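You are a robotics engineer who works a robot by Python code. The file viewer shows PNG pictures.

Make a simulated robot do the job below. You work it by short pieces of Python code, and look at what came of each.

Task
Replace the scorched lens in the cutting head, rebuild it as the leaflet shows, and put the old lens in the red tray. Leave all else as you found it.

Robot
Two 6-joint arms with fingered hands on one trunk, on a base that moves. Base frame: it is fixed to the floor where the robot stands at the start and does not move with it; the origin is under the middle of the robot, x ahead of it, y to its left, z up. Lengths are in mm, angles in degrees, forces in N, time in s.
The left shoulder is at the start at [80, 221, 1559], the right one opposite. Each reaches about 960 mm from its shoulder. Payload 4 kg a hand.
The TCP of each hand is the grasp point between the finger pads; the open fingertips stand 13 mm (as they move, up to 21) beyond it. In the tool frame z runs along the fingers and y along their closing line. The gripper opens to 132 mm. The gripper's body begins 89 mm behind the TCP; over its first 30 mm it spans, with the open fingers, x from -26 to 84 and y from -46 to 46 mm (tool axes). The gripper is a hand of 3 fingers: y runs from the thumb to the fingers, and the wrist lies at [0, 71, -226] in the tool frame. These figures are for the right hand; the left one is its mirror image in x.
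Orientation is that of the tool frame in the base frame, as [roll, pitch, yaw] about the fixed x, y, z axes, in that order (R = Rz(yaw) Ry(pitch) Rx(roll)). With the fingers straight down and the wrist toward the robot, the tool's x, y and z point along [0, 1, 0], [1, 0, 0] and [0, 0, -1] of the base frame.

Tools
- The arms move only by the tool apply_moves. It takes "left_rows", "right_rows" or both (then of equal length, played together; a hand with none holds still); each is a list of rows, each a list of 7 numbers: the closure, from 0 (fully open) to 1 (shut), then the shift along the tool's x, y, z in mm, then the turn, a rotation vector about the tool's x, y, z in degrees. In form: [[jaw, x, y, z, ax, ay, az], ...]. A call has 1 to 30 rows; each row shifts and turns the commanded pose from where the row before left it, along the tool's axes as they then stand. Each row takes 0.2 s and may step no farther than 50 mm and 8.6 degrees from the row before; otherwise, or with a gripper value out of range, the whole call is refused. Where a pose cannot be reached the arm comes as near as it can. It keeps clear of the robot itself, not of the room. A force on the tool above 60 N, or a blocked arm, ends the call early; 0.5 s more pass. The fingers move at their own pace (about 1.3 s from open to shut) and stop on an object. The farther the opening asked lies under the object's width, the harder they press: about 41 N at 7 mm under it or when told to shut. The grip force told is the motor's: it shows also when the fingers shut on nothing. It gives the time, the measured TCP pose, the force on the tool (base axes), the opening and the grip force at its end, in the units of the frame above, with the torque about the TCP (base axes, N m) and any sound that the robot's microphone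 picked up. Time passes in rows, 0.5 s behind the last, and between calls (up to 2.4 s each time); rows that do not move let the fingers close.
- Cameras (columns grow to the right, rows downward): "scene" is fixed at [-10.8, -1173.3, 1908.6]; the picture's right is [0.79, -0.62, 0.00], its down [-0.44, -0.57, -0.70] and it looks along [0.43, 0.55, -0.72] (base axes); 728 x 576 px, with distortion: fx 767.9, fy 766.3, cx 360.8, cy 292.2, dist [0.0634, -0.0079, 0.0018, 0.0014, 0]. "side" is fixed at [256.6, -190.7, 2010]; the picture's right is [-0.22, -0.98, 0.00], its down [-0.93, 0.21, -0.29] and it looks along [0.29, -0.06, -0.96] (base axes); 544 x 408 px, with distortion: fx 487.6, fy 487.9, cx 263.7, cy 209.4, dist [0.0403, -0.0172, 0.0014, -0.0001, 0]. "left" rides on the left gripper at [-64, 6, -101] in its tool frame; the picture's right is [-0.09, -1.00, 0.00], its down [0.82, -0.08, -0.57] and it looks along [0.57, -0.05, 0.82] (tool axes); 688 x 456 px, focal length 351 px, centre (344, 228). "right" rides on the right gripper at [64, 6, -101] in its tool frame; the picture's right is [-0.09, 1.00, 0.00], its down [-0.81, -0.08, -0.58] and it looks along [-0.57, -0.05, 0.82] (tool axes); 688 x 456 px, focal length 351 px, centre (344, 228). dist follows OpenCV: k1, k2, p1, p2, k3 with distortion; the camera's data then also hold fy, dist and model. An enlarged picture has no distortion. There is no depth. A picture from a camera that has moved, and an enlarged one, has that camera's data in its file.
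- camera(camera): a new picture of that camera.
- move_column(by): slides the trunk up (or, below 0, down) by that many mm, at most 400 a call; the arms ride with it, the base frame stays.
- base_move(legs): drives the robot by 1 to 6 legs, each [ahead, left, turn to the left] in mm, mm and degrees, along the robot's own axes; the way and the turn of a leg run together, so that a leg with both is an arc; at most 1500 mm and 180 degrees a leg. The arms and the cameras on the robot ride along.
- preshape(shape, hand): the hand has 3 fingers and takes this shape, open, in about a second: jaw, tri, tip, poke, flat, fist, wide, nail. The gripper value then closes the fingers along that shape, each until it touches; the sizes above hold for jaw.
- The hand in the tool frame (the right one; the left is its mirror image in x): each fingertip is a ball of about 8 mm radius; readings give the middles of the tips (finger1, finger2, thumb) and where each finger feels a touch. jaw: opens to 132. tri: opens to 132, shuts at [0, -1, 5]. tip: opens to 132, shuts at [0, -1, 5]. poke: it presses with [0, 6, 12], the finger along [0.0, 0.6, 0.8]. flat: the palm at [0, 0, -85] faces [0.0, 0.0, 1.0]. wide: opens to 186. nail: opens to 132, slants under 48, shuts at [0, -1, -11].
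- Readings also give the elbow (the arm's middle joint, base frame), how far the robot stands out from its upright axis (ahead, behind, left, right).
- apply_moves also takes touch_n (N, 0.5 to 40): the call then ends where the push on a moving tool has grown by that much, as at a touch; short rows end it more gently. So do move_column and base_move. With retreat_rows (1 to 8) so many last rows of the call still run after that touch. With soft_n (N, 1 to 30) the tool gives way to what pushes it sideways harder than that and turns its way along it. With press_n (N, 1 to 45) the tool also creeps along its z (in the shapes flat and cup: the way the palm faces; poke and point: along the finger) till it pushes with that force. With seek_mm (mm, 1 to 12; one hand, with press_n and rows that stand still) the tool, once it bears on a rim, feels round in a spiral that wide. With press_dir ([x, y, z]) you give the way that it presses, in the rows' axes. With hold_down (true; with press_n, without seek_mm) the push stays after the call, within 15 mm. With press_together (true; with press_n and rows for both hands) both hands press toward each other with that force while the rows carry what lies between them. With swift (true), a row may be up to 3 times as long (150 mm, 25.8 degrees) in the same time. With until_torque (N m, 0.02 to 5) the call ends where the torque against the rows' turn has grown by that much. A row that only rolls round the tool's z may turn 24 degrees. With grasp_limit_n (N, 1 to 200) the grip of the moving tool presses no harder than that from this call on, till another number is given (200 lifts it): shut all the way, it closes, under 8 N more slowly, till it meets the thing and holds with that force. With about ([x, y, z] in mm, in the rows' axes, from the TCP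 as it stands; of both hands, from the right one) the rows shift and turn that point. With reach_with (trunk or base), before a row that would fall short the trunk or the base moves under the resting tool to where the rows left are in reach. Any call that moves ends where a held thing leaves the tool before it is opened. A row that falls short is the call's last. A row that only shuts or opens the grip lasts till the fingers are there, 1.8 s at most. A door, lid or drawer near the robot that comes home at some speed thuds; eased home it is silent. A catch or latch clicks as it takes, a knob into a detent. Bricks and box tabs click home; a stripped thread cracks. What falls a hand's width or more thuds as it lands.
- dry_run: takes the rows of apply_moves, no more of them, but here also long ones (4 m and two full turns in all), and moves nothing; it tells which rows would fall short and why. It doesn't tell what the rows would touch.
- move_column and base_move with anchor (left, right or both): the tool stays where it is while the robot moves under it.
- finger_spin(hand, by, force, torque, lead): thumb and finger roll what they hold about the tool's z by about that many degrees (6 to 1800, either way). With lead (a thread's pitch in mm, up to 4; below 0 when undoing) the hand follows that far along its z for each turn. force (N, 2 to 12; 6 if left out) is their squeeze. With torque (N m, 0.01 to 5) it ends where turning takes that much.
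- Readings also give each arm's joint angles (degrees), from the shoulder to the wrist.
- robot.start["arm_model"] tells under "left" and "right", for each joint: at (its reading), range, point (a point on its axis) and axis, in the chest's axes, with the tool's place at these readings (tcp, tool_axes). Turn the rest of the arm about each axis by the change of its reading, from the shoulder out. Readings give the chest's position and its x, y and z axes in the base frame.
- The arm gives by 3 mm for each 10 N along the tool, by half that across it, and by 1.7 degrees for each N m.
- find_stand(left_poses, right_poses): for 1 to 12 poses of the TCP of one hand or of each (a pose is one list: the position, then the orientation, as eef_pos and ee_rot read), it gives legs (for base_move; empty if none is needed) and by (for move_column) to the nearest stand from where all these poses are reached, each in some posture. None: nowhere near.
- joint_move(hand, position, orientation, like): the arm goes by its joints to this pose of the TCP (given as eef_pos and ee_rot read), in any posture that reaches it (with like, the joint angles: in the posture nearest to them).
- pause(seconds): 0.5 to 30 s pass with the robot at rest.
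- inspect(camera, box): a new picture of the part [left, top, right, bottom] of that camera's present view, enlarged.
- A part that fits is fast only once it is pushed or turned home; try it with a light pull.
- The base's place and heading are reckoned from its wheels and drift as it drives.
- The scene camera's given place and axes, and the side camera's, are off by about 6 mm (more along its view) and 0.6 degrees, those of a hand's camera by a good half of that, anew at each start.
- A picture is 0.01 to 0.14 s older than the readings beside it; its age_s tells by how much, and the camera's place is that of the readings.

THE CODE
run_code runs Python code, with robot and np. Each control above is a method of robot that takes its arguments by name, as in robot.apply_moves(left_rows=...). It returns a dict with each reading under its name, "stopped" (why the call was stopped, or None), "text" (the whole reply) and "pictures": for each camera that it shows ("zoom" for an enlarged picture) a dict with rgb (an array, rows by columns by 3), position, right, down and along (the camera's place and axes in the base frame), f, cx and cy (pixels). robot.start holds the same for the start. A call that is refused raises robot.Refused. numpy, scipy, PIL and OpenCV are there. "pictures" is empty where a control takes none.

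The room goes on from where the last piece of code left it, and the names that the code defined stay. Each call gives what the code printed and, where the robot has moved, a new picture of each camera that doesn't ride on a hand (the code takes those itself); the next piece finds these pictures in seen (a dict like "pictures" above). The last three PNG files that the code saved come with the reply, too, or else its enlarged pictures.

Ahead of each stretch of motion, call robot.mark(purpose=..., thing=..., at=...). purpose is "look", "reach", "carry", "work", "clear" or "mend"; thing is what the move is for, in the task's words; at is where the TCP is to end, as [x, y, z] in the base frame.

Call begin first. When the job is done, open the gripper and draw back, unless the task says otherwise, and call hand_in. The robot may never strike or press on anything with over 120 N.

Request:
begin()

```text
The code runs in /workdir/runs/start0.
time_s: 0.0
left_eef_pos: [600.8, 220.1, 943.2]
left_ee_rot: [-179.9, -0.1, 89.9]
left_wrist_force: [-0.8, 0.6, -0.3]
left_torque: [0.01, -0.02, 0.0]
left_gripper_width: 132.0
left_grasp_force: 0.0
left_shape: jaw
left_fingertips: [[-12.7, 74.4, 5.2], [11.9, 74.2, 5.3], [0.4, -75.3, 3.8]]
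left_joint angles: [0.0, 39.1, 0.0, 36.5, 0.0, -115.6, 0.0]
left_elbow: [344.6, 223.8, 1290.4]
right_eef_pos: [215.0, -625.5, 941.4]
right_ee_rot: [-179.9, -0.1, 90.0]
right_wrist_force: [0.0, -0.2, -0.2]
right_torque: [0.01, -0.02, 0.04]
right_gripper_width: 132.0
right_grasp_force: 0.1
right_shape: jaw
right_fingertips: [[11.5, 74.6, 4.5], [-11.9, 74.6, 5.0], [-0.4, -75.0, 4.8]]
right_joint angles: [63.3, 10.9, 0.0, 80.6, -37.0, -108.0, -69.8]
right_elbow: [130.4, -318.3, 1196.5]
trunk travel left (down, up): [-811.0, 29.0]
robot x, y, heading: [3.0, -0.1, 0.0]
stands out: [726.0, 290.0, 291.0, 675.0]
chest position: [4.8, -0.7, 1559.2]
chest axes: [[1.0, 0.0, -0.0024], [0.0, 1.0, 0.0009], [0.0024, -0.0009, 1.0]]
at 0 s; pictures: scene, side
```

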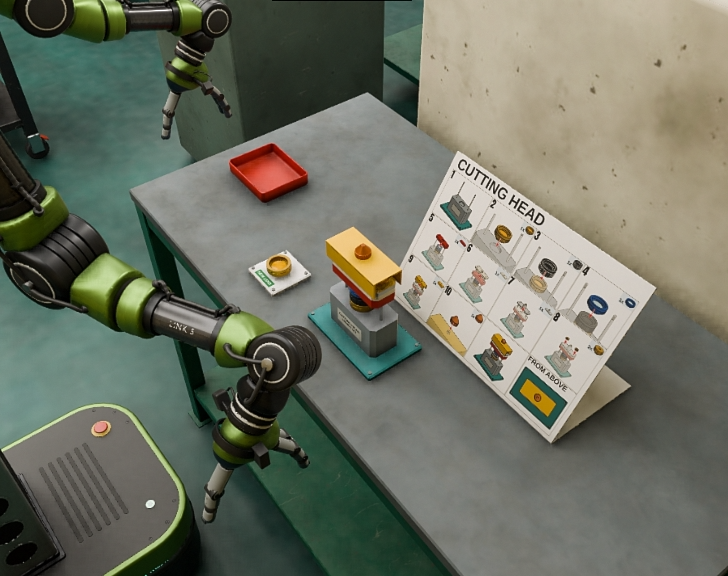

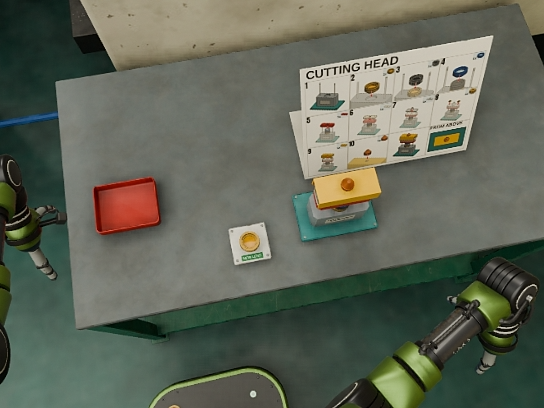

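```python
from PIL import Image
import json
def save(p,name):
    Image.fromarray(np.asarray(p['rgb']).astype(np.uint8)).save(name)
def zoom(cam,box,name):
    r=robot.inspect(camera=cam,box=box)
    p=r['pictures']['zoom']; save(p,name); return p
print(robot.start.keys())
print(robot.start['arm_model'])
z1=zoom('scene',[390,140,670,450],'a.png')
z2=zoom('side',[290,25,500,185],'b.png')
z3=zoom('scene',[290,215,440,390],'c.png')
print({k:(v if k!='rgb' else v.shape) for k,v in z1.items()})
```

```text
dict_keys(['stopped', 'text', 'time_s', 'left_eef_pos', 'left_ee_rot', 'left_wrist_force', 'left_torque', 'left_gripper_width', 'left_grasp_force', 'left_shape', 'left_fingertips', 'left_joint angles', 'left_elbow', 'right_eef_pos', 'right_ee_rot', 'right_wrist_force', 'right_torque', 'right_gripper_width', 'right_grasp_force', 'right_shape', 'right_fingertips', 'right_joint angles', 'right_elbow', 'trunk travel left (down, up)', 'robot x, y, heading', 'stands out', 'chest position', 'chest axes', 'pictures', 'arm_model'])
{'left': {'at': [0.0, 39.15, 0.0, 36.5, 0.0, -115.59, 0.0], 'range': [[-107.0, 107.0], [-66.0, 124.0], [0.0, 0.0], [2.0, 147.0], [-164.0, 164.0], [-115.0, 115.0], [-172.0, 172.0]], 'point': [[76.0, 222.4, 103.7], [76.3, 222.3, 0.1], [147.5, 222.2, -87.0], [343.1, 222.0, -266.1], [439.8, 222.0, -329.7], [665.3, 221.9, -386.8], [620.5, 221.9, -440.6]], 'axis': [[-0.0024, 0.0009, 1.0], [0.0, -1.0, 0.0009], [0.0, 0.0, 0.0], [0.0, -1.0, 0.0009], [-0.9694, 0.0002, 0.2454], [0.0, -1.0, 0.001], [0.64, 0.0007, 0.7684]], 'slides': [False, False, False, False, False, False, False], 'tcp': [595.4, 221.7, -612.7], 'tool_axes': [[0.0, 1.0, -0.0009], [1.0, 0.0, 0.0036], [0.0036, -0.0009, -1.0]]}, 'right': {'at': [63.26, 10.88, 0.0, 80.62, -37.04, -107.97, -69.81], 'range':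 [[-107.0, 107.0], [-66.0, 124.0], [0.0, 0.0], [2.0, 147.0], [-164.0, 164.0], [-115.0, 115.0], [-172.0, 172.0]], 'point': [[76.0, -219.3, 104.1], [76.2, -219.4, 0.5], [86.1, -238.4, -109.9], [125.7, -316.2, -360.4], [175.5, -414.8, -395.2], [280.1, -622.4, -388.7], [235.3, -622.5, -442.5]], 'axis': [[0.0024, -0.0009, -1.0], [-0.893, -0.45, -0.0017], [0.0, 0.0, 0.0], [-0.893, -0.45, -0.0017], [0.4498, -0.8927, 0.028], [-0.7213, -0.3446, 0.6008], [-0.6398, -0.0008, -0.7685]], 'slides': [False, False, False, False, False, False, False], 'tcp': [210.3, -622.6, -614.6], 'tool_axes': [[0.0, 1.0, -0.001], [1.0, 0.0, 0.0039], [0.0039, -0.001, -1.0]]}}
{'position': array([  -10.8, -1173.3,  1908.6]), 'right': array([ 0.7871, -0.6168,  0.    ]), 'down': array([-0.4433, -0.5656, -0.6954]), 'along': array([ 0.4289,  0.5474, -0.7186]), 'f': 1424.5, 'cx': 53.4, 'cy': 282.4, 'age_s': 0.041, 'rgb': (575, 728, 3)}
at 0 s; pictures: a.png, b.png, c.png
```

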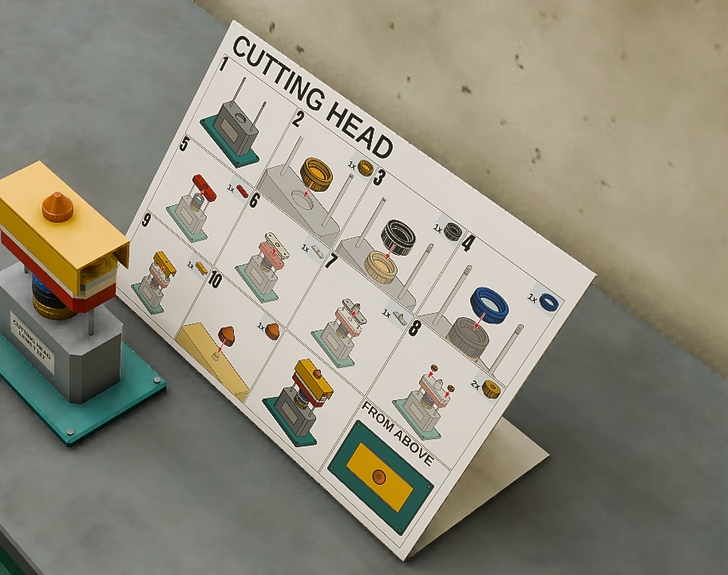

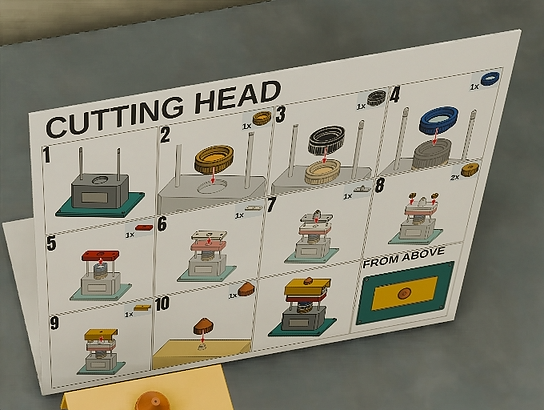

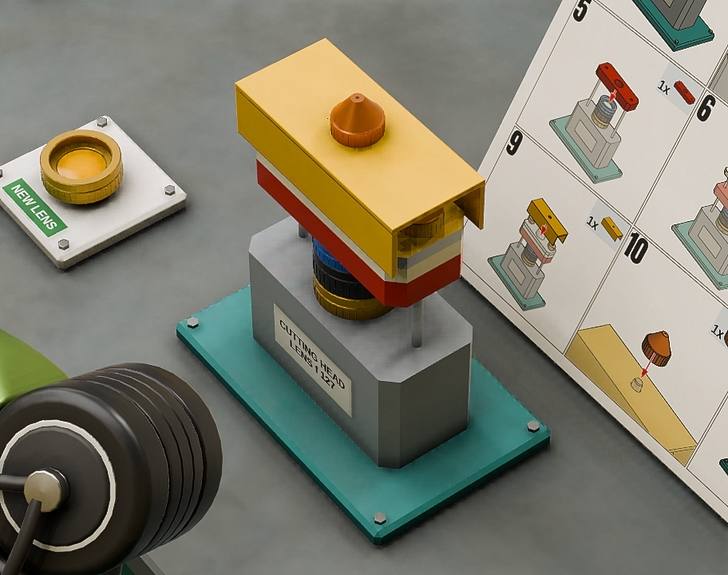

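```python
z1=zoom('side',[303,72,393,140],'a.png')
z2=zoom('side',[393,50,493,125],'b.png')
z3=zoom('side',[300,110,390,178],'c.png')
```

```text
at 0 s; pictures: a.png, b.png, c.png
```

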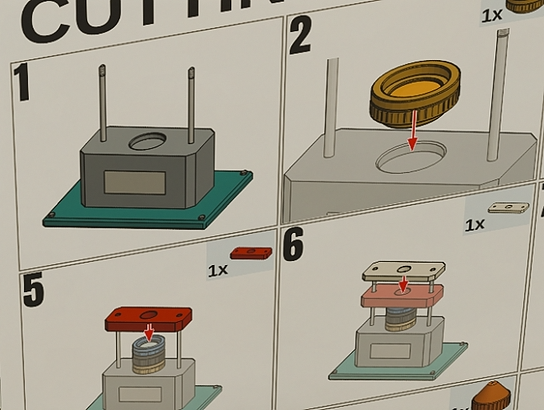

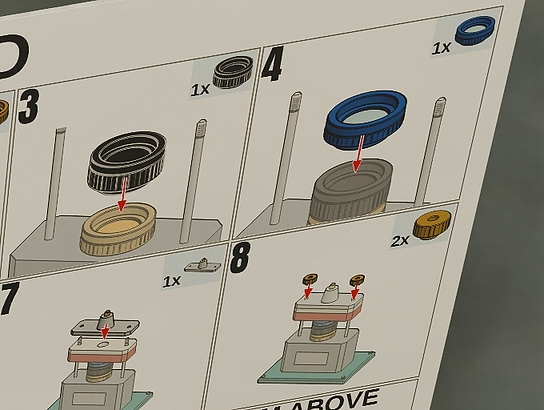

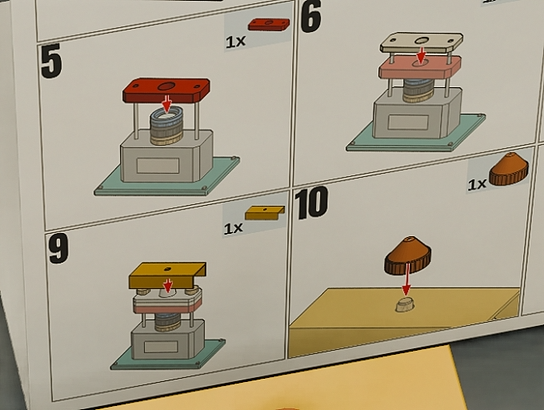

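```python
z1=zoom('scene',[425,175,545,275],'a.png')
z2=zoom('scene',[515,240,640,345],'b.png')
z3=zoom('scene',[400,225,510,315],'c.png')
```

```text
at 0 s; pictures: a.png, b.png, c.png
```

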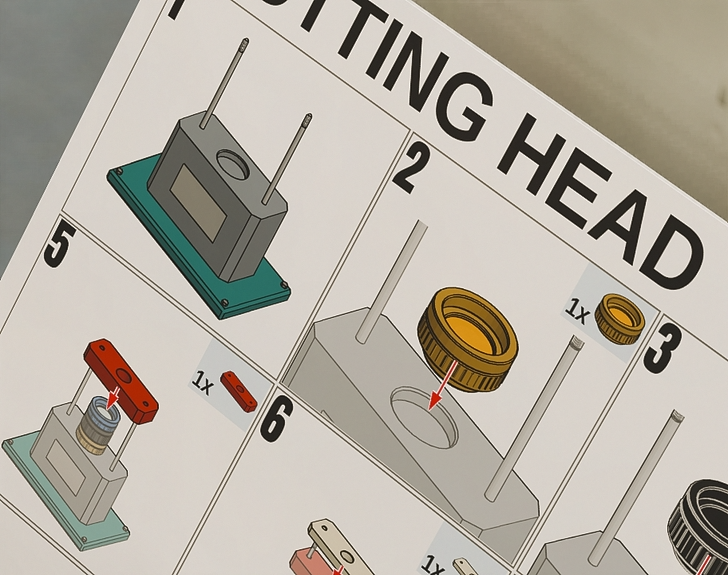

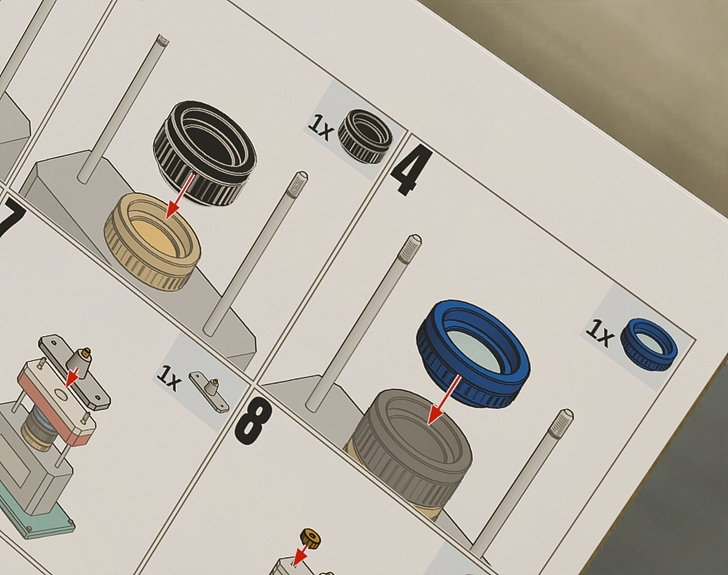

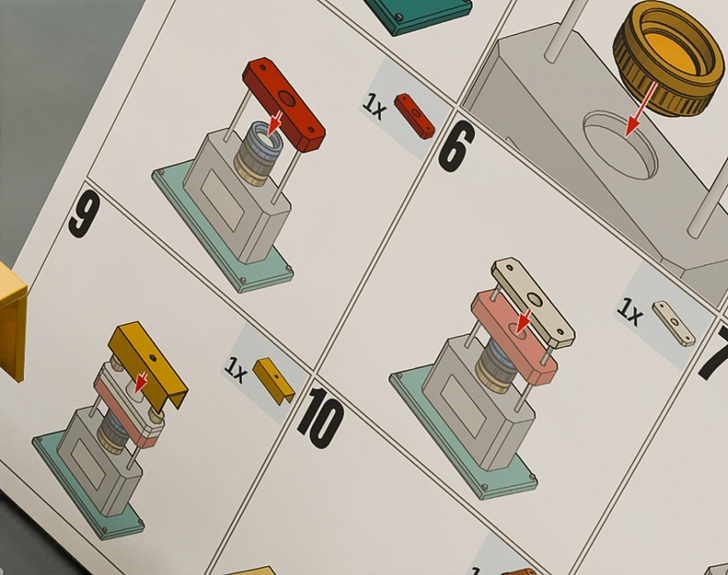

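```python
z1=zoom('scene',[485,290,605,385],'a.png')
z2=zoom('scene',[420,300,530,390],'b.png')
z3=zoom('side',[385,88,475,160],'c.png')
```

```text
at 0 s; pictures: a.png, b.png, c.png
```

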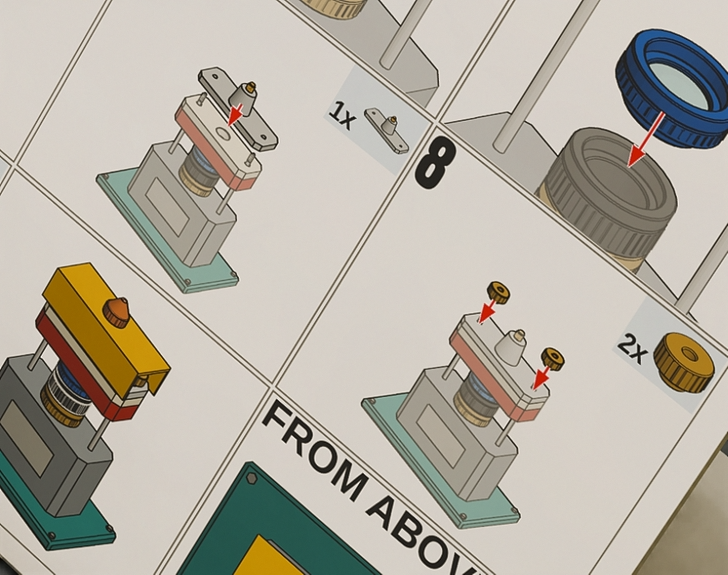

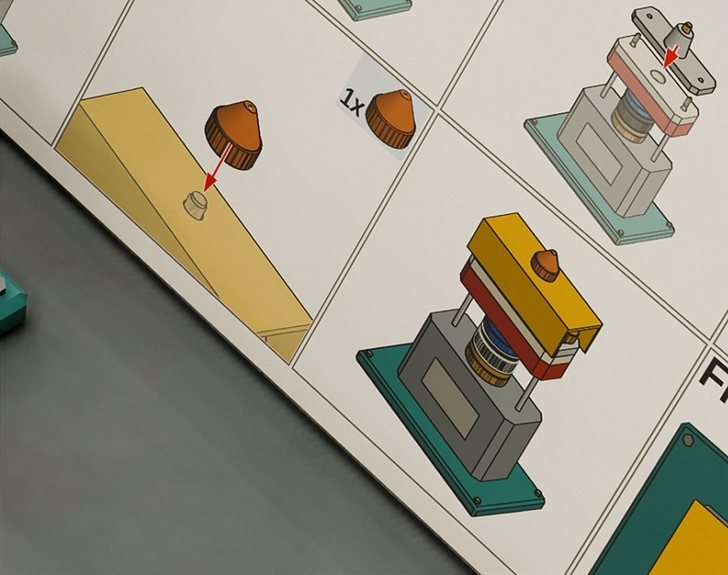

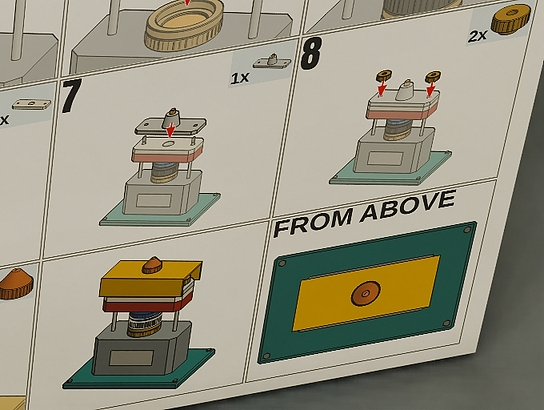

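```python
Z={}
Z['s_head']=zoom('side',[285,160,385,245],'a.png')
Z['c_head']=zoom('scene',[305,220,425,330],'b.png')
Z['c_base']=zoom('scene',[300,280,430,385],'c.png')
for k in Z: print(k,{kk:(v if kk!='rgb' else v.shape) for kk,v in Z[k].items()})
for k in ['scene','side']: print(k,{kk:(v if kk!='rgb' else v.shape) for kk,v in robot.start['pictures'][k].items()})
```

```text
s_head {'position': array([ 256.6, -190.7, 2010. ]), 'right': array([-0.2189, -0.9758,  0.    ]), 'down': array([-0.933 ,  0.2093, -0.2926]), 'along': array([ 0.2855, -0.064 , -0.9562]), 'f': 2352.0, 'cx': -71.3, 'cy': 238.0, 'age_s': 0.021, 'rgb': (410, 544, 3)}
c_head {'position': array([  -10.8, -1173.3,  1908.6]), 'right': array([ 0.7871, -0.6168,  0.    ]), 'down': array([-0.4433, -0.5656, -0.6954]), 'along': array([ 0.4289,  0.5474, -0.7186]), 'f': 4004.4, 'cx': 342.2, 'cy': 377.2, 'age_s': 0.041, 'rgb': (575, 728, 3)}
c_base {'position': array([  -10.8, -1173.3,  1908.6]), 'right': array([ 0.7871, -0.6168,  0.    ]), 'down': array([-0.4433, -0.5656, -0.6954]), 'along': array([ 0.4289,  0.5474, -0.7186]), 'f': 4201.4, 'cx': 341.1, 'cy': 66.6, 'age_s': 0.041, 'rgb': (575, 728, 3)}
scene {'position': array([  -10.8, -1173.3,  1908.6]), 'right': array([ 0.7871, -0.6168,  0.    ]), 'down': array([-0.4433, -0.5656, -0.6954]), 'along': array([ 0.4289,  0.5474, -0.7186]), 'f': 767.9, 'cx': 360.8, 'cy': 292.2, 'fy': 766.3, 'dist': array([ 0.0634, -0.0079,  0.0018,  0.0014,  0.    ]), 'model': 'radial', 'age_s': 0.041, 'rgb': (576, 728, 3)}
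side {'position': array([ 256.6, -190.7, 2010. ]), 'right': array([-0.2189, -0.9758,  0.    ]), 'down': array([-0.933 ,  0.2093, -0.2926]), 'along': array([ 0.2855, -0.064 , -0.9562]), 'f': 487.6, 'cx': 263.7, 'cy': 209.4, 'fy': 487.9, 'dist': array([ 0.0403, -0.0172,  0.0014, -0.0001,  0.    ]), 'model': 'radial', 'age_s': 0.021, 'rgb': (408, 544, 3)}
at 0 s; pictures: a.png, b.png, c.png
```

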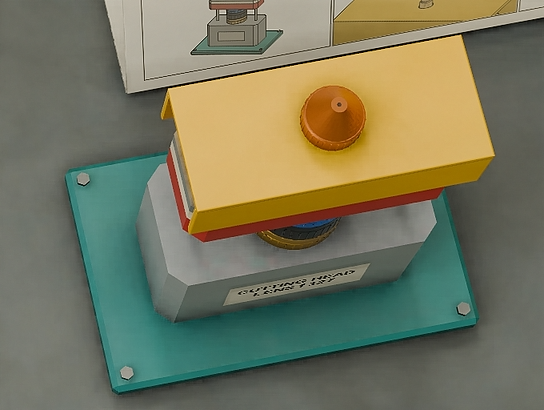

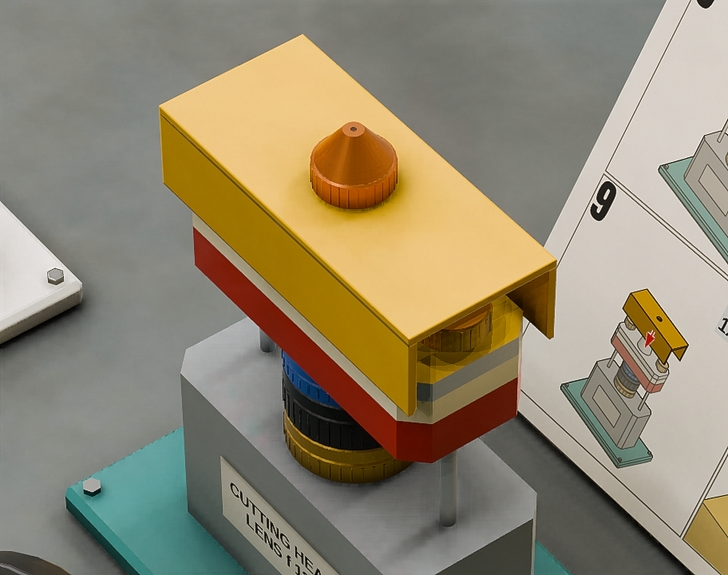

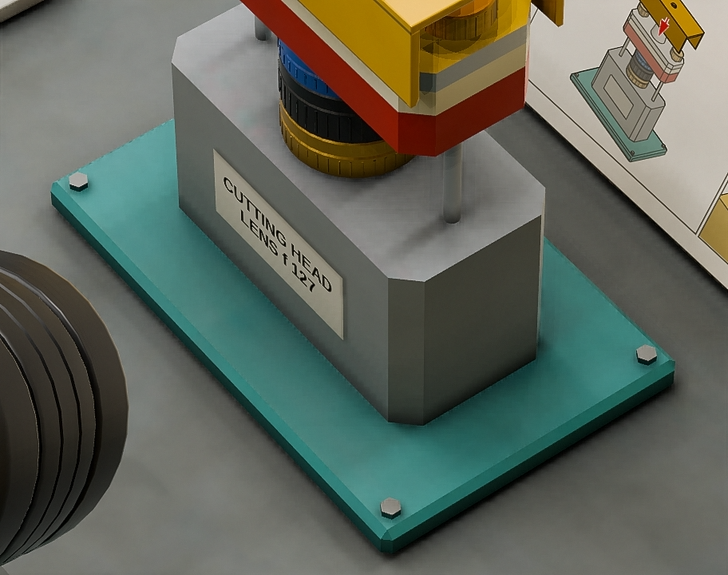

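```python
Z['s_lens']=zoom('side',[210,210,290,275],'a.png')
Z['c_lens']=zoom('scene',[230,225,330,310],'b.png')
Z['s_tray']=zoom('side',[75,160,185,245],'c.png')
```

```text
at 0 s; pictures: a.png, b.png, c.png
```

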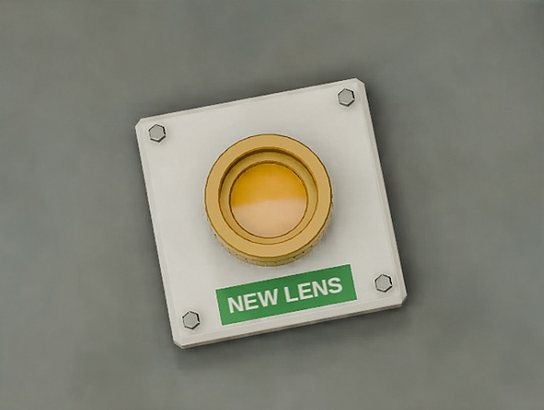

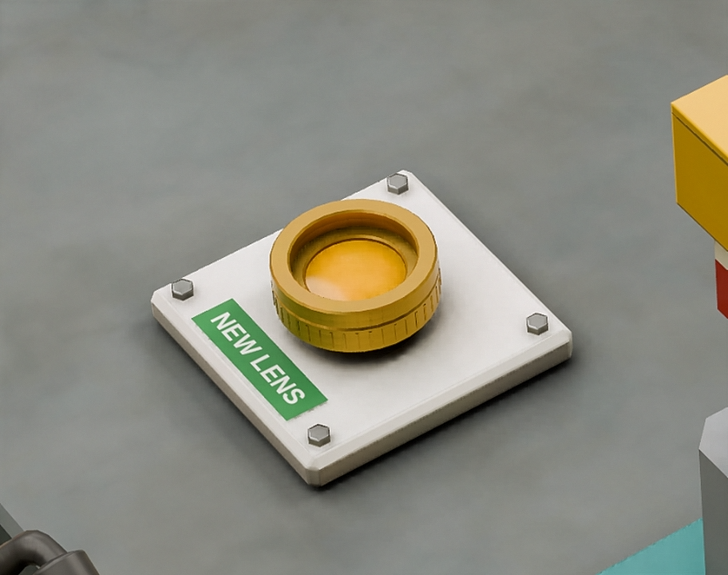

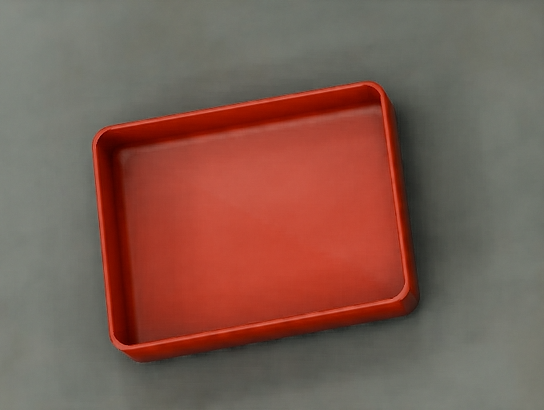

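```python
import cv2
np.set_printoptions(precision=1,suppress=True,linewidth=150)
def ray(p,u,v):
    if 'dist' in p and p.get('dist') is not None:
        K=np.array([[p['f'],0,p['cx']],[0,p.get('fy',p['f']),p['cy']],[0,0,1]])
        x,y=cv2.undistortPoints(np.array([[[u,v]]],float),K,np.array(p['dist']))[0,0]
    else:
        x=(u-p['cx'])/p['f']; y=(v-p['cy'])/p['f']
    d=x*np.array(p['right'])+y*np.array(p['down'])+np.array(p['along'])
    return np.array(p['position'],float),d/np.linalg.norm(d)
def tri(*obs):
    A=np.zeros((3,3));b=np.zeros(3);rs=[]
    for p,u,v in obs:
        o,d=ray(p,u,v);M=np.eye(3)-np.outer(d,d);A+=M;b+=M@o;rs.append((o,M))
    X=np.linalg.solve(A,b)
    return X,[round(float(np.linalg.norm(M@(X-o))),1) for o,M in rs]
def onz(p,u,v,z):
    o,d=ray(p,u,v);return o+d*(z-o[2])/d[2]
def proj(p,X):
    d=np.array(X,float)-np.array(p['position']);z=d@p['along']
    x=d@p['right']/z;y=d@p['down']/z
    if p.get('dist') is not None:
        k1,k2,p1,p2,k3=p['dist'];r2=x*x+y*y;k=1+k1*r2+k2*r2*r2
        x,y=x*k+2*p1*x*y+p2*(r2+2*x*x),y*k+p1*(r2+2*y*y)+2*p2*x*y
    return np.array([p['cx']+p['f']*x,p['cy']+p.get('fy',p['f'])*y])
pairs={
'tip':(('s_head',339,104),('c_head',353.5,129)),
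'cov_nl':(('s_head',196,210),('c_head',160,106)),
'cov_fl':(('s_head',168,88),('c_head',303,35)),
'cov_fr':(('s_head',462,35),('c_head',556,261)),
'cov_nr':(('s_head',495,155),('c_head',411,341)),
'bolt_nl':(('s_head',126.5,373),('c_base',79,180)),
'bolt_nr':(('s_head',464,309),('c_base',391,506)),
'lb_fl':(('s_lens',157,133),('c_lens',398,181)),
'lb_fr':(('s_lens',346,97),('c_lens',537.5,321)),
'lb_nl':(('s_lens',191,320),('c_lens',182,287)),
'lb_nr':(('s_lens',383.5,283),('c_lens',319,433)),
'newlens_top':(('s_lens',268.5,195.5),('c_lens',354,256)),
}
P={}
for k,(a,b) in pairs.items():
    X,e=tri((Z[a[0]],a[1],a[2]),(Z[b[0]],b[1],b[2]));P[k]=X;print(k,X,e)
S=robot.start['pictures']
for k,a,b in [('table_nl',(76,329),(131,190)),('table_fl',(56,82),(368,93))]:
    print(k,tri((S['side'],*a),(S['scene'],*b)))
```

```text
tip [ 564.1 -441.4 1057.2] [2.8, 2.8]
cov_nl [ 537.7 -373.4 1033.5] [2.6, 2.6]
cov_fl [ 595.  -375.4 1034.5] [2.6, 2.6]
cov_fr [ 590.8 -509.5 1035.3] [2.9, 2.9]
cov_nr [ 533.8 -508.  1034.2] [3.1, 3.1]
bolt_nl [ 515.  -351.9  847.6] [3.3, 3.3]
bolt_nr [ 510.  -528.8  848.8] [3.8, 3.8]
lb_fl [ 569.2 -180.6  847.7] [2.8, 2.8]
lb_fr [ 567.3 -255.6  847.9] [2.9, 2.9]
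lb_nl [ 494.1 -178.4  846.9] [2.7, 2.7]
lb_nr [ 492.2 -253.6  847.1] [2.9, 2.9]
newlens_top [ 530.6 -217.3  867.1] [2.7, 2.7]
table_nl (array([424.4, 223.1, 824.6]), [3.5, 3.5])
table_fl (array([1088.5,  202.4,  832.1]), [2.0, 2.0])
at 0 s; pictures: none, as the robot has not moved
```

```python
C0=np.array([564.3,-441.5]); yaw0=np.radians(-1.7)
ex=np.array([np.cos(yaw0),np.sin(yaw0),0]); ey=np.array([-np.sin(yaw0),np.cos(yaw0),0])
def loc(X): d=np.array(X)-np.array([*C0,0]); return np.array([d@ex,d@ey,d[2]])
# shift scene cam so that rays meet
pc=dict(Z['c_head']);pb=dict(Z['c_base'])
o,d=ray(pc,353.5,129);X=P['tip'];sh=(X-o)-d*((X-o)@d);print(sh)
pc['position']=pc['position']+sh;pb['position']=pb['position']+sh
def onplane(p,u,v,n,off):
    o,d=ray(p,u,v);p0=np.array([*C0,0])+n*off
    return loc(o+d*((p0-o)@n)/(d@n))
print('cover corners',[loc(onz(pc,u,v,1034.5)) for u,v in [(160,106),(303,35),(556,261),(411,341)]])
print('cover skirt bottom',onplane(pc,411,416,ex,-28.5),onplane(pc,163,183,ex,-28.5))
print('rod base',onplane(pb,452,218,ex,0), 'left rod',onplane(pb,263,38,ex,0))
zb=onplane(pb,452,218,ex,0)[2]
print('block top',[loc(onz(pb,u,v,zb)) for u,v in [(172,63),(178,38),(388,278),(425,281),(542,214),(545,187)]])
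print('nozzle',onplane(pc,354,163,ex,0),onplane(pc,354,208,ex,-14),onplane(pc,354,185,ex,-14))
for w in (22,24,25,26):
    print(w,'red',onplane(pc,397,458,ex,-w),onplane(pc,397,421,ex,-w),onplane(pc,194,263,ex,-w),onplane(pc,193,227,ex,-w),onplane(pc,192,212,ex,-w))
for L in (62,64,66):
    print(L,[onplane(pc,u,v,ey,-L) for u,v in [(432,463),(432,424),(432,402),(432,384),(517,415),(518,377),(519,356),(520,338)]])
for v in (177,152,141,112,93): print('ring',v,onplane(pb,346,v,-np.array([0.617,0.787,0]),22))
print('newlens dia',(437-270)/Z['c_lens']['f']*((P['newlens_top']-Z['c_lens']['position'])@Z['c_lens']['along']))
print('nozzle dia',(398-310)/pc['f']*((P['tip']-pc['position'])@pc['along']))
for pose in ([564,-441,1045,180,0,88.3],[564,-441,1100,180,0,88.3],[564,-441,935,180,0,88.3],[530,-217,860,180,0,88.3],[650,50,860,180,0,88.3],[480,-700,850,180,0,88.3]):
    print(pose,robot.find_stand(right_poses=[pose])['text'])
```

```text
[-2.5  0.8 -1. ]
cover corners [array([ -29.4,   66.2, 1034.5]), array([  28.5,   66.9, 1034.5]), array([  29.2,  -66.5, 1034.5]), array([ -28.4,  -67.6, 1034.5])]
cover skirt bottom [ -28.5  -68.5 1002. ] [-28.5  67.8 998.5]
rod base [  0.  -52.7 919.9] left rod [  0.   49.9 917. ]
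block top [array([-32.3,  55.8, 919.9]), array([-24.2,  64.1, 919.9]), array([-31.4, -60.9, 919.9]), array([-22.8, -68.7, 919.9]), array([ 24. , -68.3, 919.9]), array([ 31.9, -59.7, 919.9])]
nozzle [   0.     0.1 1042.5] [ -14.   -18.9 1045.2] [ -14.   -18.8 1055. ]
22 red [-22.  -53.2 965.3] [-22.  -52.9 982.3] [-22.   60.8 963.2] [-22.   60.6 980.2] [-22.   60.9 986.9]
24 red [-24.  -55.8 968.8] [-24.  -55.5 985.8] [-24.   57.8 966.8] [-24.   57.6 983.7] [-24.   57.9 990.4]
25 red [-25.  -57.1 970.6] [-25.  -56.8 987.6] [-25.   56.3 968.5] [-25.   56.1 985.4] [-25.   56.3 992.1]
26 red [-26.  -58.4 972.4] [-26.  -58.1 989.3] [-26.   54.8 970.3] [-26.   54.6 987.1] [-26.   54.8 993.8]
62 [array([-14.6, -62. , 965.9]), array([-15. , -62. , 984.3]), array([-15.2, -62. , 994.6]), array([ -15.4,  -62. , 1002.8]), array([ 20. , -62. , 966.6]), array([ 19.7, -62. , 984.5]), array([ 19.7, -62. , 994.1]), array([  19.8,  -62. , 1002.3])]
64 [array([-16.2, -64. , 968.6]), array([-16.6, -64. , 987. ]), array([-16.8, -64. , 997.2]), array([ -16.9,  -64. , 1005.5]), array([ 18.3, -64. , 969.4]), array([ 18. , -64. , 987.2]), array([ 18. , -64. , 996.8]), array([  18.1,  -64. , 1004.9])]
66 [array([-17.8, -66. , 971.4]), array([-18.1, -66. , 989.7]), array([-18.3, -66. , 999.9]), array([ -18.5,  -66. , 1008.1]), array([ 16.6, -66. , 972.1]), array([ 16.3, -66. , 989.9]), array([ 16.3, -66. , 999.5]), array([  16.4,  -66. , 1007.6])]
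ring 177 [-14.8 -16.4 916.8]
ring 152 [-14.8 -16.4 928.6]
ring 141 [-14.8 -16.4 933.7]
ring 112 [-14.9 -16.4 947.1]
ring 93 [-14.9 -16.4 955.7]
newlens dia 48.478198764089605
nozzle dia 27.66729192622217
[564, -441, 1045, 180, 0, 88.3] legs: None
by: None
[564, -441, 1100, 180, 0, 88.3] legs: None
by: None
[564, -441, 935, 180, 0, 88.3] legs: None
by: None
[530, -217, 860, 180, 0, 88.3] legs: [[75.0, 0.0, 0.0], [0.0, 0.0, 60.0]]
by: 0.0
[650, 50, 860, 180, 0, 88.3] legs: [[450.0, 525.0, 0.0]]
by: 0.0
[480, -700, 850, 180, 0, 88.3] legs: [[75.0, -375.0, 0.0], [0.0, 0.0, 30.0]]
by: 0.0
at 0 s; pictures: scene, side
```

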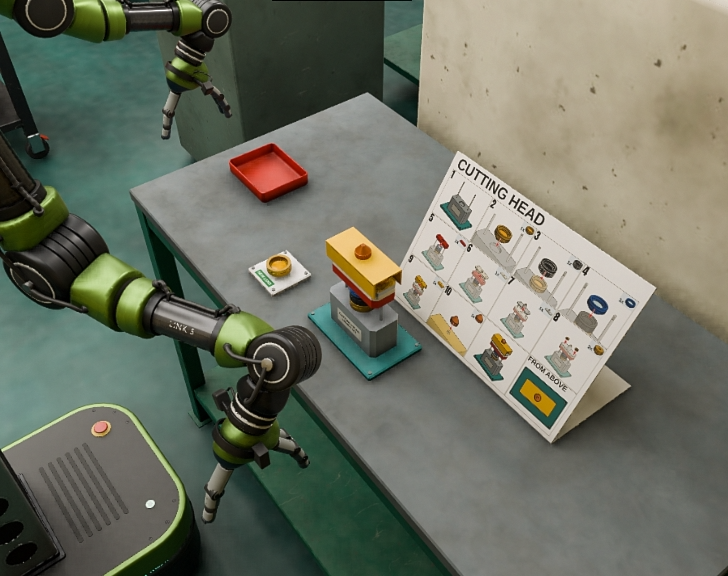

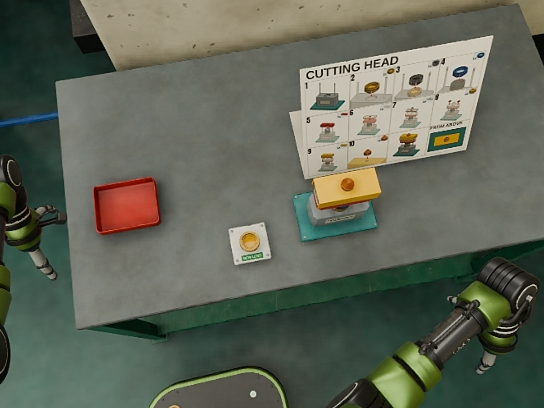

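```python
from scipy.spatial.transform import Rotation as Rot
from scipy.optimize import least_squares
AM=robot.start['arm_model']
CH=np.array(robot.start['chest position']);CA=np.array(robot.start['chest axes'])
def Rm(rpy): return Rot.from_euler('xyz',rpy,degrees=True).as_matrix()
def rpy(R): return Rot.from_matrix(R).as_euler('xyz',degrees=True)
def rod(a,t):
    a=a/np.linalg.norm(a);K=np.array([[0,-a[2],a[1]],[a[2],0,-a[0]],[-a[1],a[0],0]]);return np.eye(3)+np.sin(t)*K+(1-np.cos(t))*K@K
def fk(q,h='right',ch=None,pts=False):
    m=AM[h];R=np.eye(3);t=np.zeros(3);ch=CH if ch is None else ch;PP=[]
    for i in range(7):
        p=np.array(m['point'][i]);PP.append(ch+CA.T@(R@p+t))
        if i==2: continue
        Ri=rod(np.array(m['axis'][i]),np.radians(q[i]-m['at'][i]))
        t=t+R@(p-Ri@p);R=R@Ri
    pos=ch+CA.T@(R@np.array(m['tcp'])+t);Ro=CA.T@R@np.array(m['tool_axes']).T
    return (pos,Ro,PP) if pts else (pos,Ro)
print(fk(AM['right']['at']))
idx=[0,1,3,4,5,6]
def ik(pos,R,q0,h='right',ch=None,lim=True):
    rg=np.array(AM[h]['range'])[idx]
    def f(x):
        q=np.zeros(7);q[idx]=x;p,Rr=fk(q,h,ch)
        return np.r_[p-pos,300*Rot.from_matrix(R.T@Rr).as_rotvec()]
    x0=np.clip(np.array(q0)[idx],rg[:,0]+.01,rg[:,1]-.01)
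    s=least_squares(f,x0,bounds=(rg[:,0],rg[:,1]) if lim else (-np.inf,np.inf),max_nfev=60)
    q=np.zeros(7);q[idx]=s.x;return q,np.linalg.norm(s.fun)
def iks(pos,R,h='right',ch=None):
    out=[]
    for q4,q5,q6 in [(0,-90,0),(0,60,0),(100,-80,100),(-100,-80,-100),(100,80,-100),(-100,80,100),(0,-60,160),(0,-60,-160),(150,60,0),(-150,60,0)]:
        q,e=ik(np.array(pos,float),R,[20,30,0,70,q4,q5,q6],h,ch)
        if e<1 and not any(np.abs(q-o).max()<2 for o in out): out.append(q)
    return out
for yaw in range(-180,180,30):
    print(yaw,iks([564,-441,1045],Rm([180,0,yaw])))
```

```text
(array([ 213.6, -622.7,  943.5]), array([[-0.,  1.,  0.],
       [ 1., -0., -0.],
       [-0.,  0., -1.]]))
-180 [array([  17.3,   20.2,    0. ,   84.4,  -37.9,  -90.5, -112.5]), array([ 17.3,  20.3,   0. ,  84.4, 142.1,  90.5,  67.5])]
-150 [array([  19.6,   15.5,    0. ,   91.3,  -25.4,  -75.7, -140.2]), array([ 19.6,  15.5,   0. ,  91.3, 154.6,  75.7,  39.8])]
-120 []
-90 [array([ 28.2,  14.4,   0. ,  92.9,  18.7, -71.7, 151.6]), array([  28.2,   14.4,    0. ,   92.9, -161.3,   71.7,  -28.4])]
-60 [array([ 31.3,  18.3,   0. ,  87.3,  34.5, -84.7, 122. ]), array([  31.3,   18.3,    0. ,   87.3, -145.5,   84.7,  -58. ])]
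-30 [array([  32.2,   24. ,    0. ,   78.8,   40.9, -101.1,   96.6]), array([  32.2,   24. ,    0. ,   78.7, -139.1,  101.1,  -83.4])]
0 []
30 []
60 []
90 []
120 []
150 [array([  17.1,   26.2,    0. ,   75.3,  -40.9, -107. ,  -87.7]), array([ 17.1,  26.2,   0. ,  75.3, 139.1, 107. ,  92.3])]
at 0 s; pictures: none, as the robot has not moved
```

```python
Z['hand']=zoom('scene',[170,380,340,535],'a.png')
Z['lhand']=zoom('scene',[130,20,270,150],'b.png')
r=robot.camera(camera='right');p=r['pictures']['right'];save(p,'c.png');print({k:(v if k!='rgb' else v.shape) for k,v in p.items()})
for nm,a,b in [('tray_fl',(98,130),(268,143)),('tray_nr',(406,298),(266,196))]:
    print(nm,tri((Z['s_tray'],*a),(S['scene'],*b)))
for u,v in [(95,130),(382,84),(410,300),(115,348)]: print('tray',onz(Z['s_tray'],u,v,860))
for nm,a,b in [('leaf_tl',(300,69),(458,151)),('leaf_tr',(493,36),(656,287)),('leaf_br',(466,150),(552,443)),('leaf_bl',(305,179),(396,295))]:
    print(nm,tri((S['side'],*a),(S['scene'],*b)))
for u,v in [(76,329),(300,286),(540,243)]: print('edge',onz(S['side'],u,v,830))
```

```text
{'position': array([ 220.2, -560. , 1042.7]), 'right': array([ 1. , -0.1, -0. ]), 'down': array([-0.1, -0.8,  0.6]), 'along': array([-0.1, -0.6, -0.8]), 'f': 351.0, 'cx': 344.0, 'cy': 228.0, 'age_s': 0.024, 'rgb': (456, 688, 3)}
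tray_fl (array([741.7, 130.4, 869.5]), [3.8, 3.8])
tray_nr (array([633.6,  -8.8, 849.9]), [4.9, 4.9])
tray [750.1 133.8 860. ]
tray [742.8 -15.2 860. ]
tray [624. -11. 860.]
tray [631.7 137.9 860. ]
leaf_tl (array([ 814.8, -395. , 1106.5]), [1.6, 1.6])
leaf_tr (array([ 802.2, -818.6, 1109.2]), [4.4, 4.4])
leaf_br (array([ 653.1, -817.1,  842.2]), [5.4, 5.4])
leaf_bl (array([ 676.2, -395.6,  824.4]), [8.6, 8.6])
edge [420.3 222.1 830. ]
edge [ 401.5 -312.9  830. ]
edge [ 377.1 -912.1  830. ]
at 0 s; pictures: a.png, b.png, c.png
```

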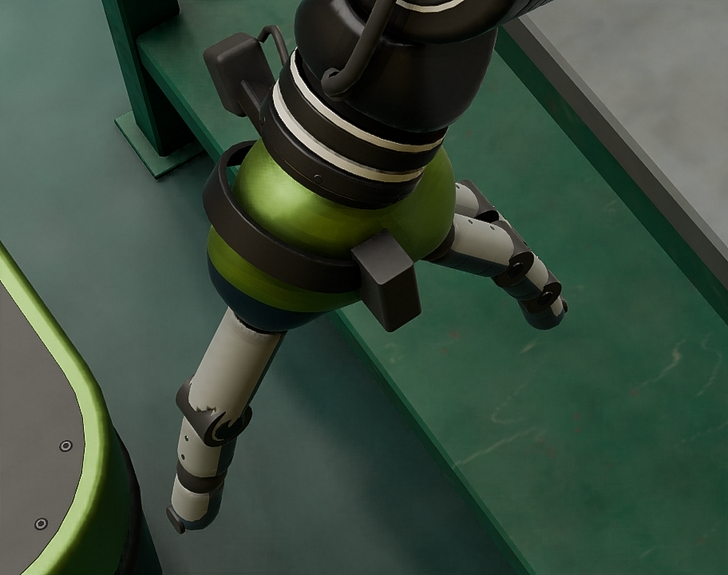

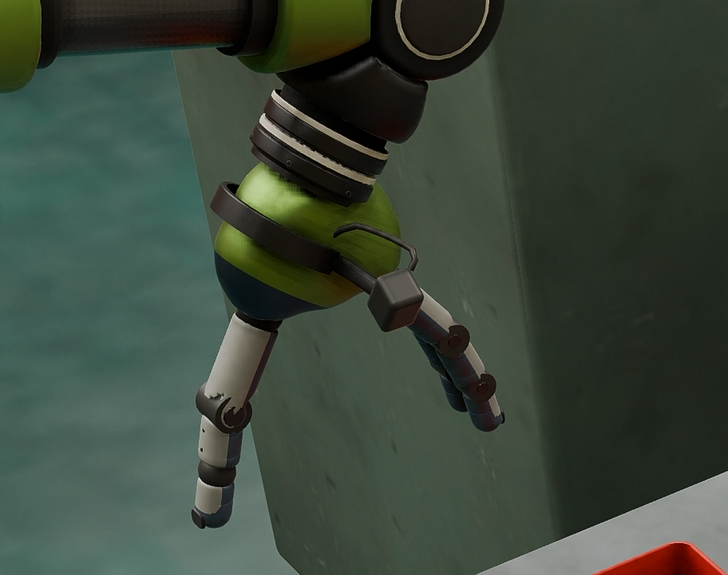

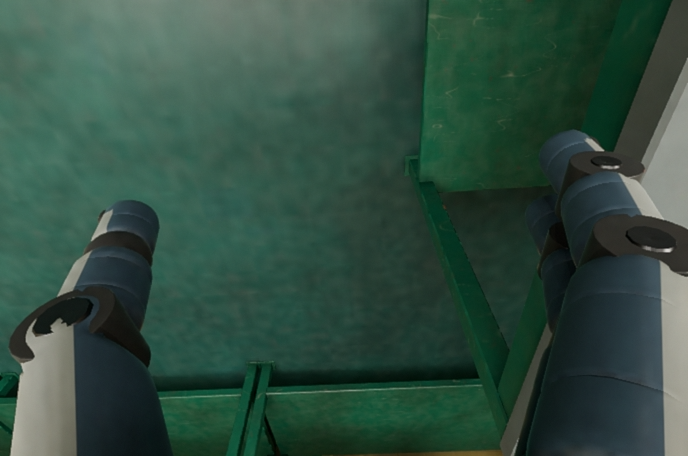

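```python
ch2=CH+np.array([0,0,-60])
def D(yaw): return Rm([180,0,yaw])
qn=[30,20,0,90,30,-80,130]
for nm,pos,yaw in [('above',[564,-441,1120],-65),('above',[564,-441,1120],-92),('above',[564,-441,1060],-30),('Lnut',[566,-390,1020],-92),('lens',[564,-441,935],-60),('A',[455,-440,845],-65),('A',[455,-380,845],-92),('cover',[470,-640,855],-92),('plates',[655,-250,850],-72),('rings',[520,-90,850],-55),('new',[530,-217,865],-60),('tray',[665,30,850],-50)]:
    q,e=ik(np.array(pos,float),D(yaw),qn,ch=ch2);print(nm,pos,yaw,q,round(e,1))
qa=np.array(robot.start['right_joint angles']);qb,_=ik(np.array([564,-441,1120.]),D(-65),qn,ch=ch2)
for s in np.linspace(0,1,11):
    p,R=fk(qa+(qb-qa)*s,ch=ch2);print(round(s,1),p,R[:,2],rpy(R))
```

```text
above [564, -441, 1120] -65 [ 30.9  24.5   0.  101.8  32.7 -99.4 137.4] 0.0
above [564, -441, 1120] -92 [ 27.9  21.7   0.  106.3  16.3 -90.9 159.9] 0.0
above [564, -441, 1060] -30 [  32.2   26.5    0.    87.6   43.  -109.6  104.5] 0.0
Lnut [566, -390, 1020] -92 [ 22.   12.6   0.  101.3  13.1 -76.  161.2] 0.0
lens [564, -441, 935] -60 [ 31.3  17.6   0.   80.   35.2 -78.1 117.3] 0.0
A [455, -440, 845] -65 [ 38.9   3.2   0.   83.8  37.6 -71.1 108.6] 0.0
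A [455, -380, 845] -92 [ 27.4  -5.5   0.   93.2  20.4 -52.3 147.2] 0.0
cover [470, -640, 855] -92 [ 52.7  25.3   0.   54.9  36.  -57.8 115.8] 0.0
plates [655, -250, 850] -72 [  5.8  22.3   0.   58.6  21.4 -45.5 146. ] 0.0
rings [520, -90, 850] -55 [-13.2   2.    0.   85.9  17.8 -51.4 151.7] 0.0
new [530, -217, 865] -60 [  4.7   1.3   0.   89.2  25.4 -58.6 138.1] 0.0
tray [665, 30, 850] -50 [-21.1  37.3   0.   33.4  21.7 -34.2 147.1] 0.0
0.0 [ 213.5 -622.8  883.5] [ 0.  0. -1.] [179.9  -0.   89.9]
0.1 [ 270.7 -657.   902.9] [ 0.1 -0.2 -1. ] [169.9  11.4  76.1]
0.2 [ 321.9 -681.9  931.1] [ 0.2 -0.4 -0.9] [157.3  16.7  59.1]
0.3 [ 365.5 -695.6  962.9] [ 0.2 -0.6 -0.8] [145.1  15.2  40.9]
0.4 [ 401.9 -696.9  993.6] [ 0.2 -0.7 -0.7] [137.    8.3  24. ]
0.5 [ 432.8 -685.6 1019.9] [ 0.1 -0.7 -0.7] [134.5  -1.2   8.5]
0.6 [ 460.7 -661.2 1040.9] [ 0.1 -0.7 -0.7] [138.  -10.4  -6.8]
0.7 [ 487.7 -623.7 1057.8] [ 0.  -0.6 -0.8] [146.9 -16.4 -23. ]
0.8 [ 514.8 -573.5 1073.8] [-0.  -0.4 -0.9] [159.  -16.9 -39.6]
0.9 [ 541.  -511.7 1093.2] [-0.  -0.2 -1. ] [170.9 -11.1 -54.2]
1.0 [ 564. -441. 1120.] [-0. -0. -1.] [180.   0. -65.]
at 0 s; pictures: none, as the robot has not moved
```

```python
from scipy.spatial.transform import Slerp
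ST={'r':robot.start}
def cur():
    r=ST['r'];return np.array(r['right_eef_pos'],float),Rm(r['right_ee_rot'])
def jw(w): return float(np.clip(1-w/132.,0,1))
def tips(r=None):
    r=r or ST['r'];p=np.array(r['right_eef_pos']);R=Rm(r['right_ee_rot'])
    return np.array([p+R@np.array(t) for t in r['right_fingertips']])
def show(r):
    print('t',r.get('time_s'),'stop',r.get('stopped'),'pos',r['right_eef_pos'],'rot',r['right_ee_rot'],'F',r['right_wrist_force'],'T',r['right_torque'],'w',r['right_gripper_width'],'g',r['right_grasp_force'])
    print('   tips',r['right_fingertips'],'q',r['right_joint angles'],'chest',r.get('chest position'))
    ex_={k:v for k,v in r.items() if k not in robot.start and k!='pictures'}
    if ex_: print('   extra',ex_)
def upd(r,quiet=False):
    ST['r']=r
    if not quiet: show(r)
    return r
def torows(poses,p0,R0):
    rows=[];p,R=p0,R0
    for (pp,RR,j) in poses:
        rows.append([float(j),*[float(x) for x in R.T@(pp-p)],*[float(x) for x in np.degrees(Rot.from_matrix(R.T@RR).as_rotvec())]]);p,R=pp,RR
    return rows
def chk(poses,ch=None,q=None):
    q=np.array(ST['r']['right_joint angles']) if q is None else q
    ch=np.array(ST['r']['chest position']) if ch is None else ch
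    qs=[];em=0
    for pp,RR,j in poses:
        q,e=ik(pp,RR,q,ch=ch);qs.append(q);em=max(em,e)
    qs=np.array(qs);return em,qs
p0,R0=np.array([215.,-625.5,881.4]),Rm(robot.start['right_ee_rot'])
pe=np.array([564,-441,1115.]);Re=D(-65)
N=30;poses=[]
def ease(u,a=0.12):
    v=1/(1-a)
    return np.where(u<a,v*u*u/(2*a),np.where(u>1-a,1-v*(1-u)**2/(2*a),v*(u-a/2)))
for i in range(1,N+1):
    s=float(ease(i/N));p,R=fk(qa+(qb-qa)*s,ch=ch2)
    lin=p0+(pe-p0)*s
    pp=lin+np.sin(np.pi*s)*np.array([20,-70,55])
    poses.append((pp,R if i<N else Re,min(1,i/20)*jw(56)))
rows=torows(poses,p0,R0);A=np.array(rows)
print(np.linalg.norm(A[:,1:4],axis=1).max(),np.linalg.norm(A[:,4:],axis=1).max())
em,qs=chk(poses,ch2);print(em);print(qs[::3]);print(np.array([p for p,_,_ in poses])[::3])
first_poses=poses
```

```text
21.610468419706212 7.407756016100029
2.1915505574382427e-11
[[  63.1   11.2    0.    80.3  -36.6 -107.8  -68.6]
 [  60.5    7.8    0.    90.5  -31.9 -110.7  -54.6]
 [  55.9    5.3    0.   100.3  -24.2 -113.3  -31.2]
 [  50.7    5.     0.   106.1  -16.1 -114.4   -5.4]
 [  45.1    6.5    0.   108.9   -8.  -114.    21.1]
 [  40.1    9.5    0.   109.9   -0.3 -112.6   47.2]
 [  36.    13.3    0.   109.6    7.3 -110.3   72.1]
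 [  33.2   17.2    0.   108.4   15.1 -107.4   95.3]
 [  31.6   20.8    0.   106.    23.3 -103.6  116.7]
 [  31.    23.6    0.   102.4   30.9  -99.7  133.7]]
[[ 217.2 -625.7  883.5]
 [ 249.3 -628.2  915.1]
 [ 295.3 -629.8  959.3]
 [ 340.  -626.2  999.5]
 [ 382.5 -615.3 1034. ]
 [ 422.6 -595.8 1061.7]
 [ 460.2 -567.5 1082.5]
 [ 495.5 -531.4 1097.1]
 [ 529.1 -489.4 1107.1]
 [ 558.  -449.5 1113.7]]
at 0 s; pictures: none, as the robot has not moved
```

```python
robot.mark(purpose='reach',thing='nozzle of the cutting head',at=[564,-441,1115])
upd(robot.move_column(by=-60))
upd(robot.preshape(shape='tip',hand='right'))
p0,R0=cur();poses=[]
for i in range(1,N+1):
    s=float(ease(i/N));p,R=fk(qa+(qb-qa)*s,ch=ch2)
    pp=p0+(pe-p0)*s+np.sin(np.pi*s)*np.array([30,-80,35])
    poses.append((pp,R if i<N else Re,min(1,i/20)*jw(56)))
rows=torows(poses,p0,R0)
em,qs=chk(poses);print(em,qs.min(0),qs.max(0))
d=robot.dry_run(right_rows=rows);print(d['text'])
```

```text
t 1.2 stop None pos [214.2, -624.6, 881.6] rot [-179.9, -0.1, 90.0] F [-0.5, 0.1, 0.3] T [0.01, 0.01, 0.02] w 132.0 g 0.1
   tips [[11.5, 74.6, 4.5], [-11.9, 74.6, 5.0], [-0.4, -75.0, 4.8]] q [63.3, 10.9, 0.0, 80.7, -37.1, -108.1, -69.9] chest [3.9, -0.2, 1498.0]
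t 2.1 stop None pos [213.8, -624.6, 881.7] rot [-179.9, -0.1, 90.0] F [0.6, 0.5, -0.1] T [-0.01, 0.0, -0.01] w 132.0 g 0.1
   tips [[11.5, 74.6, 4.5], [-11.9, 74.6, 5.0], [-0.4, -75.0, 4.8]] q [63.3, 10.9, 0.0, 80.5, -37.1, -108.0, -69.9] chest [3.7, -0.2, 1498.0]
3.3120325071417363e-11 [  30.9    6.     0.    80.6  -36.6 -111.8  -68.7] [ 63.1  24.4   0.  105.6  32.6 -98.8 137.1]
every row is in reach
right fingertips at the last pose, as now bent (base frame): [[501.0, -482.0, 1111.0], [491.0, -460.0, 1111.0], [631.0, -408.0, 1112.0]]
at 2 s; pictures: scene, side
```

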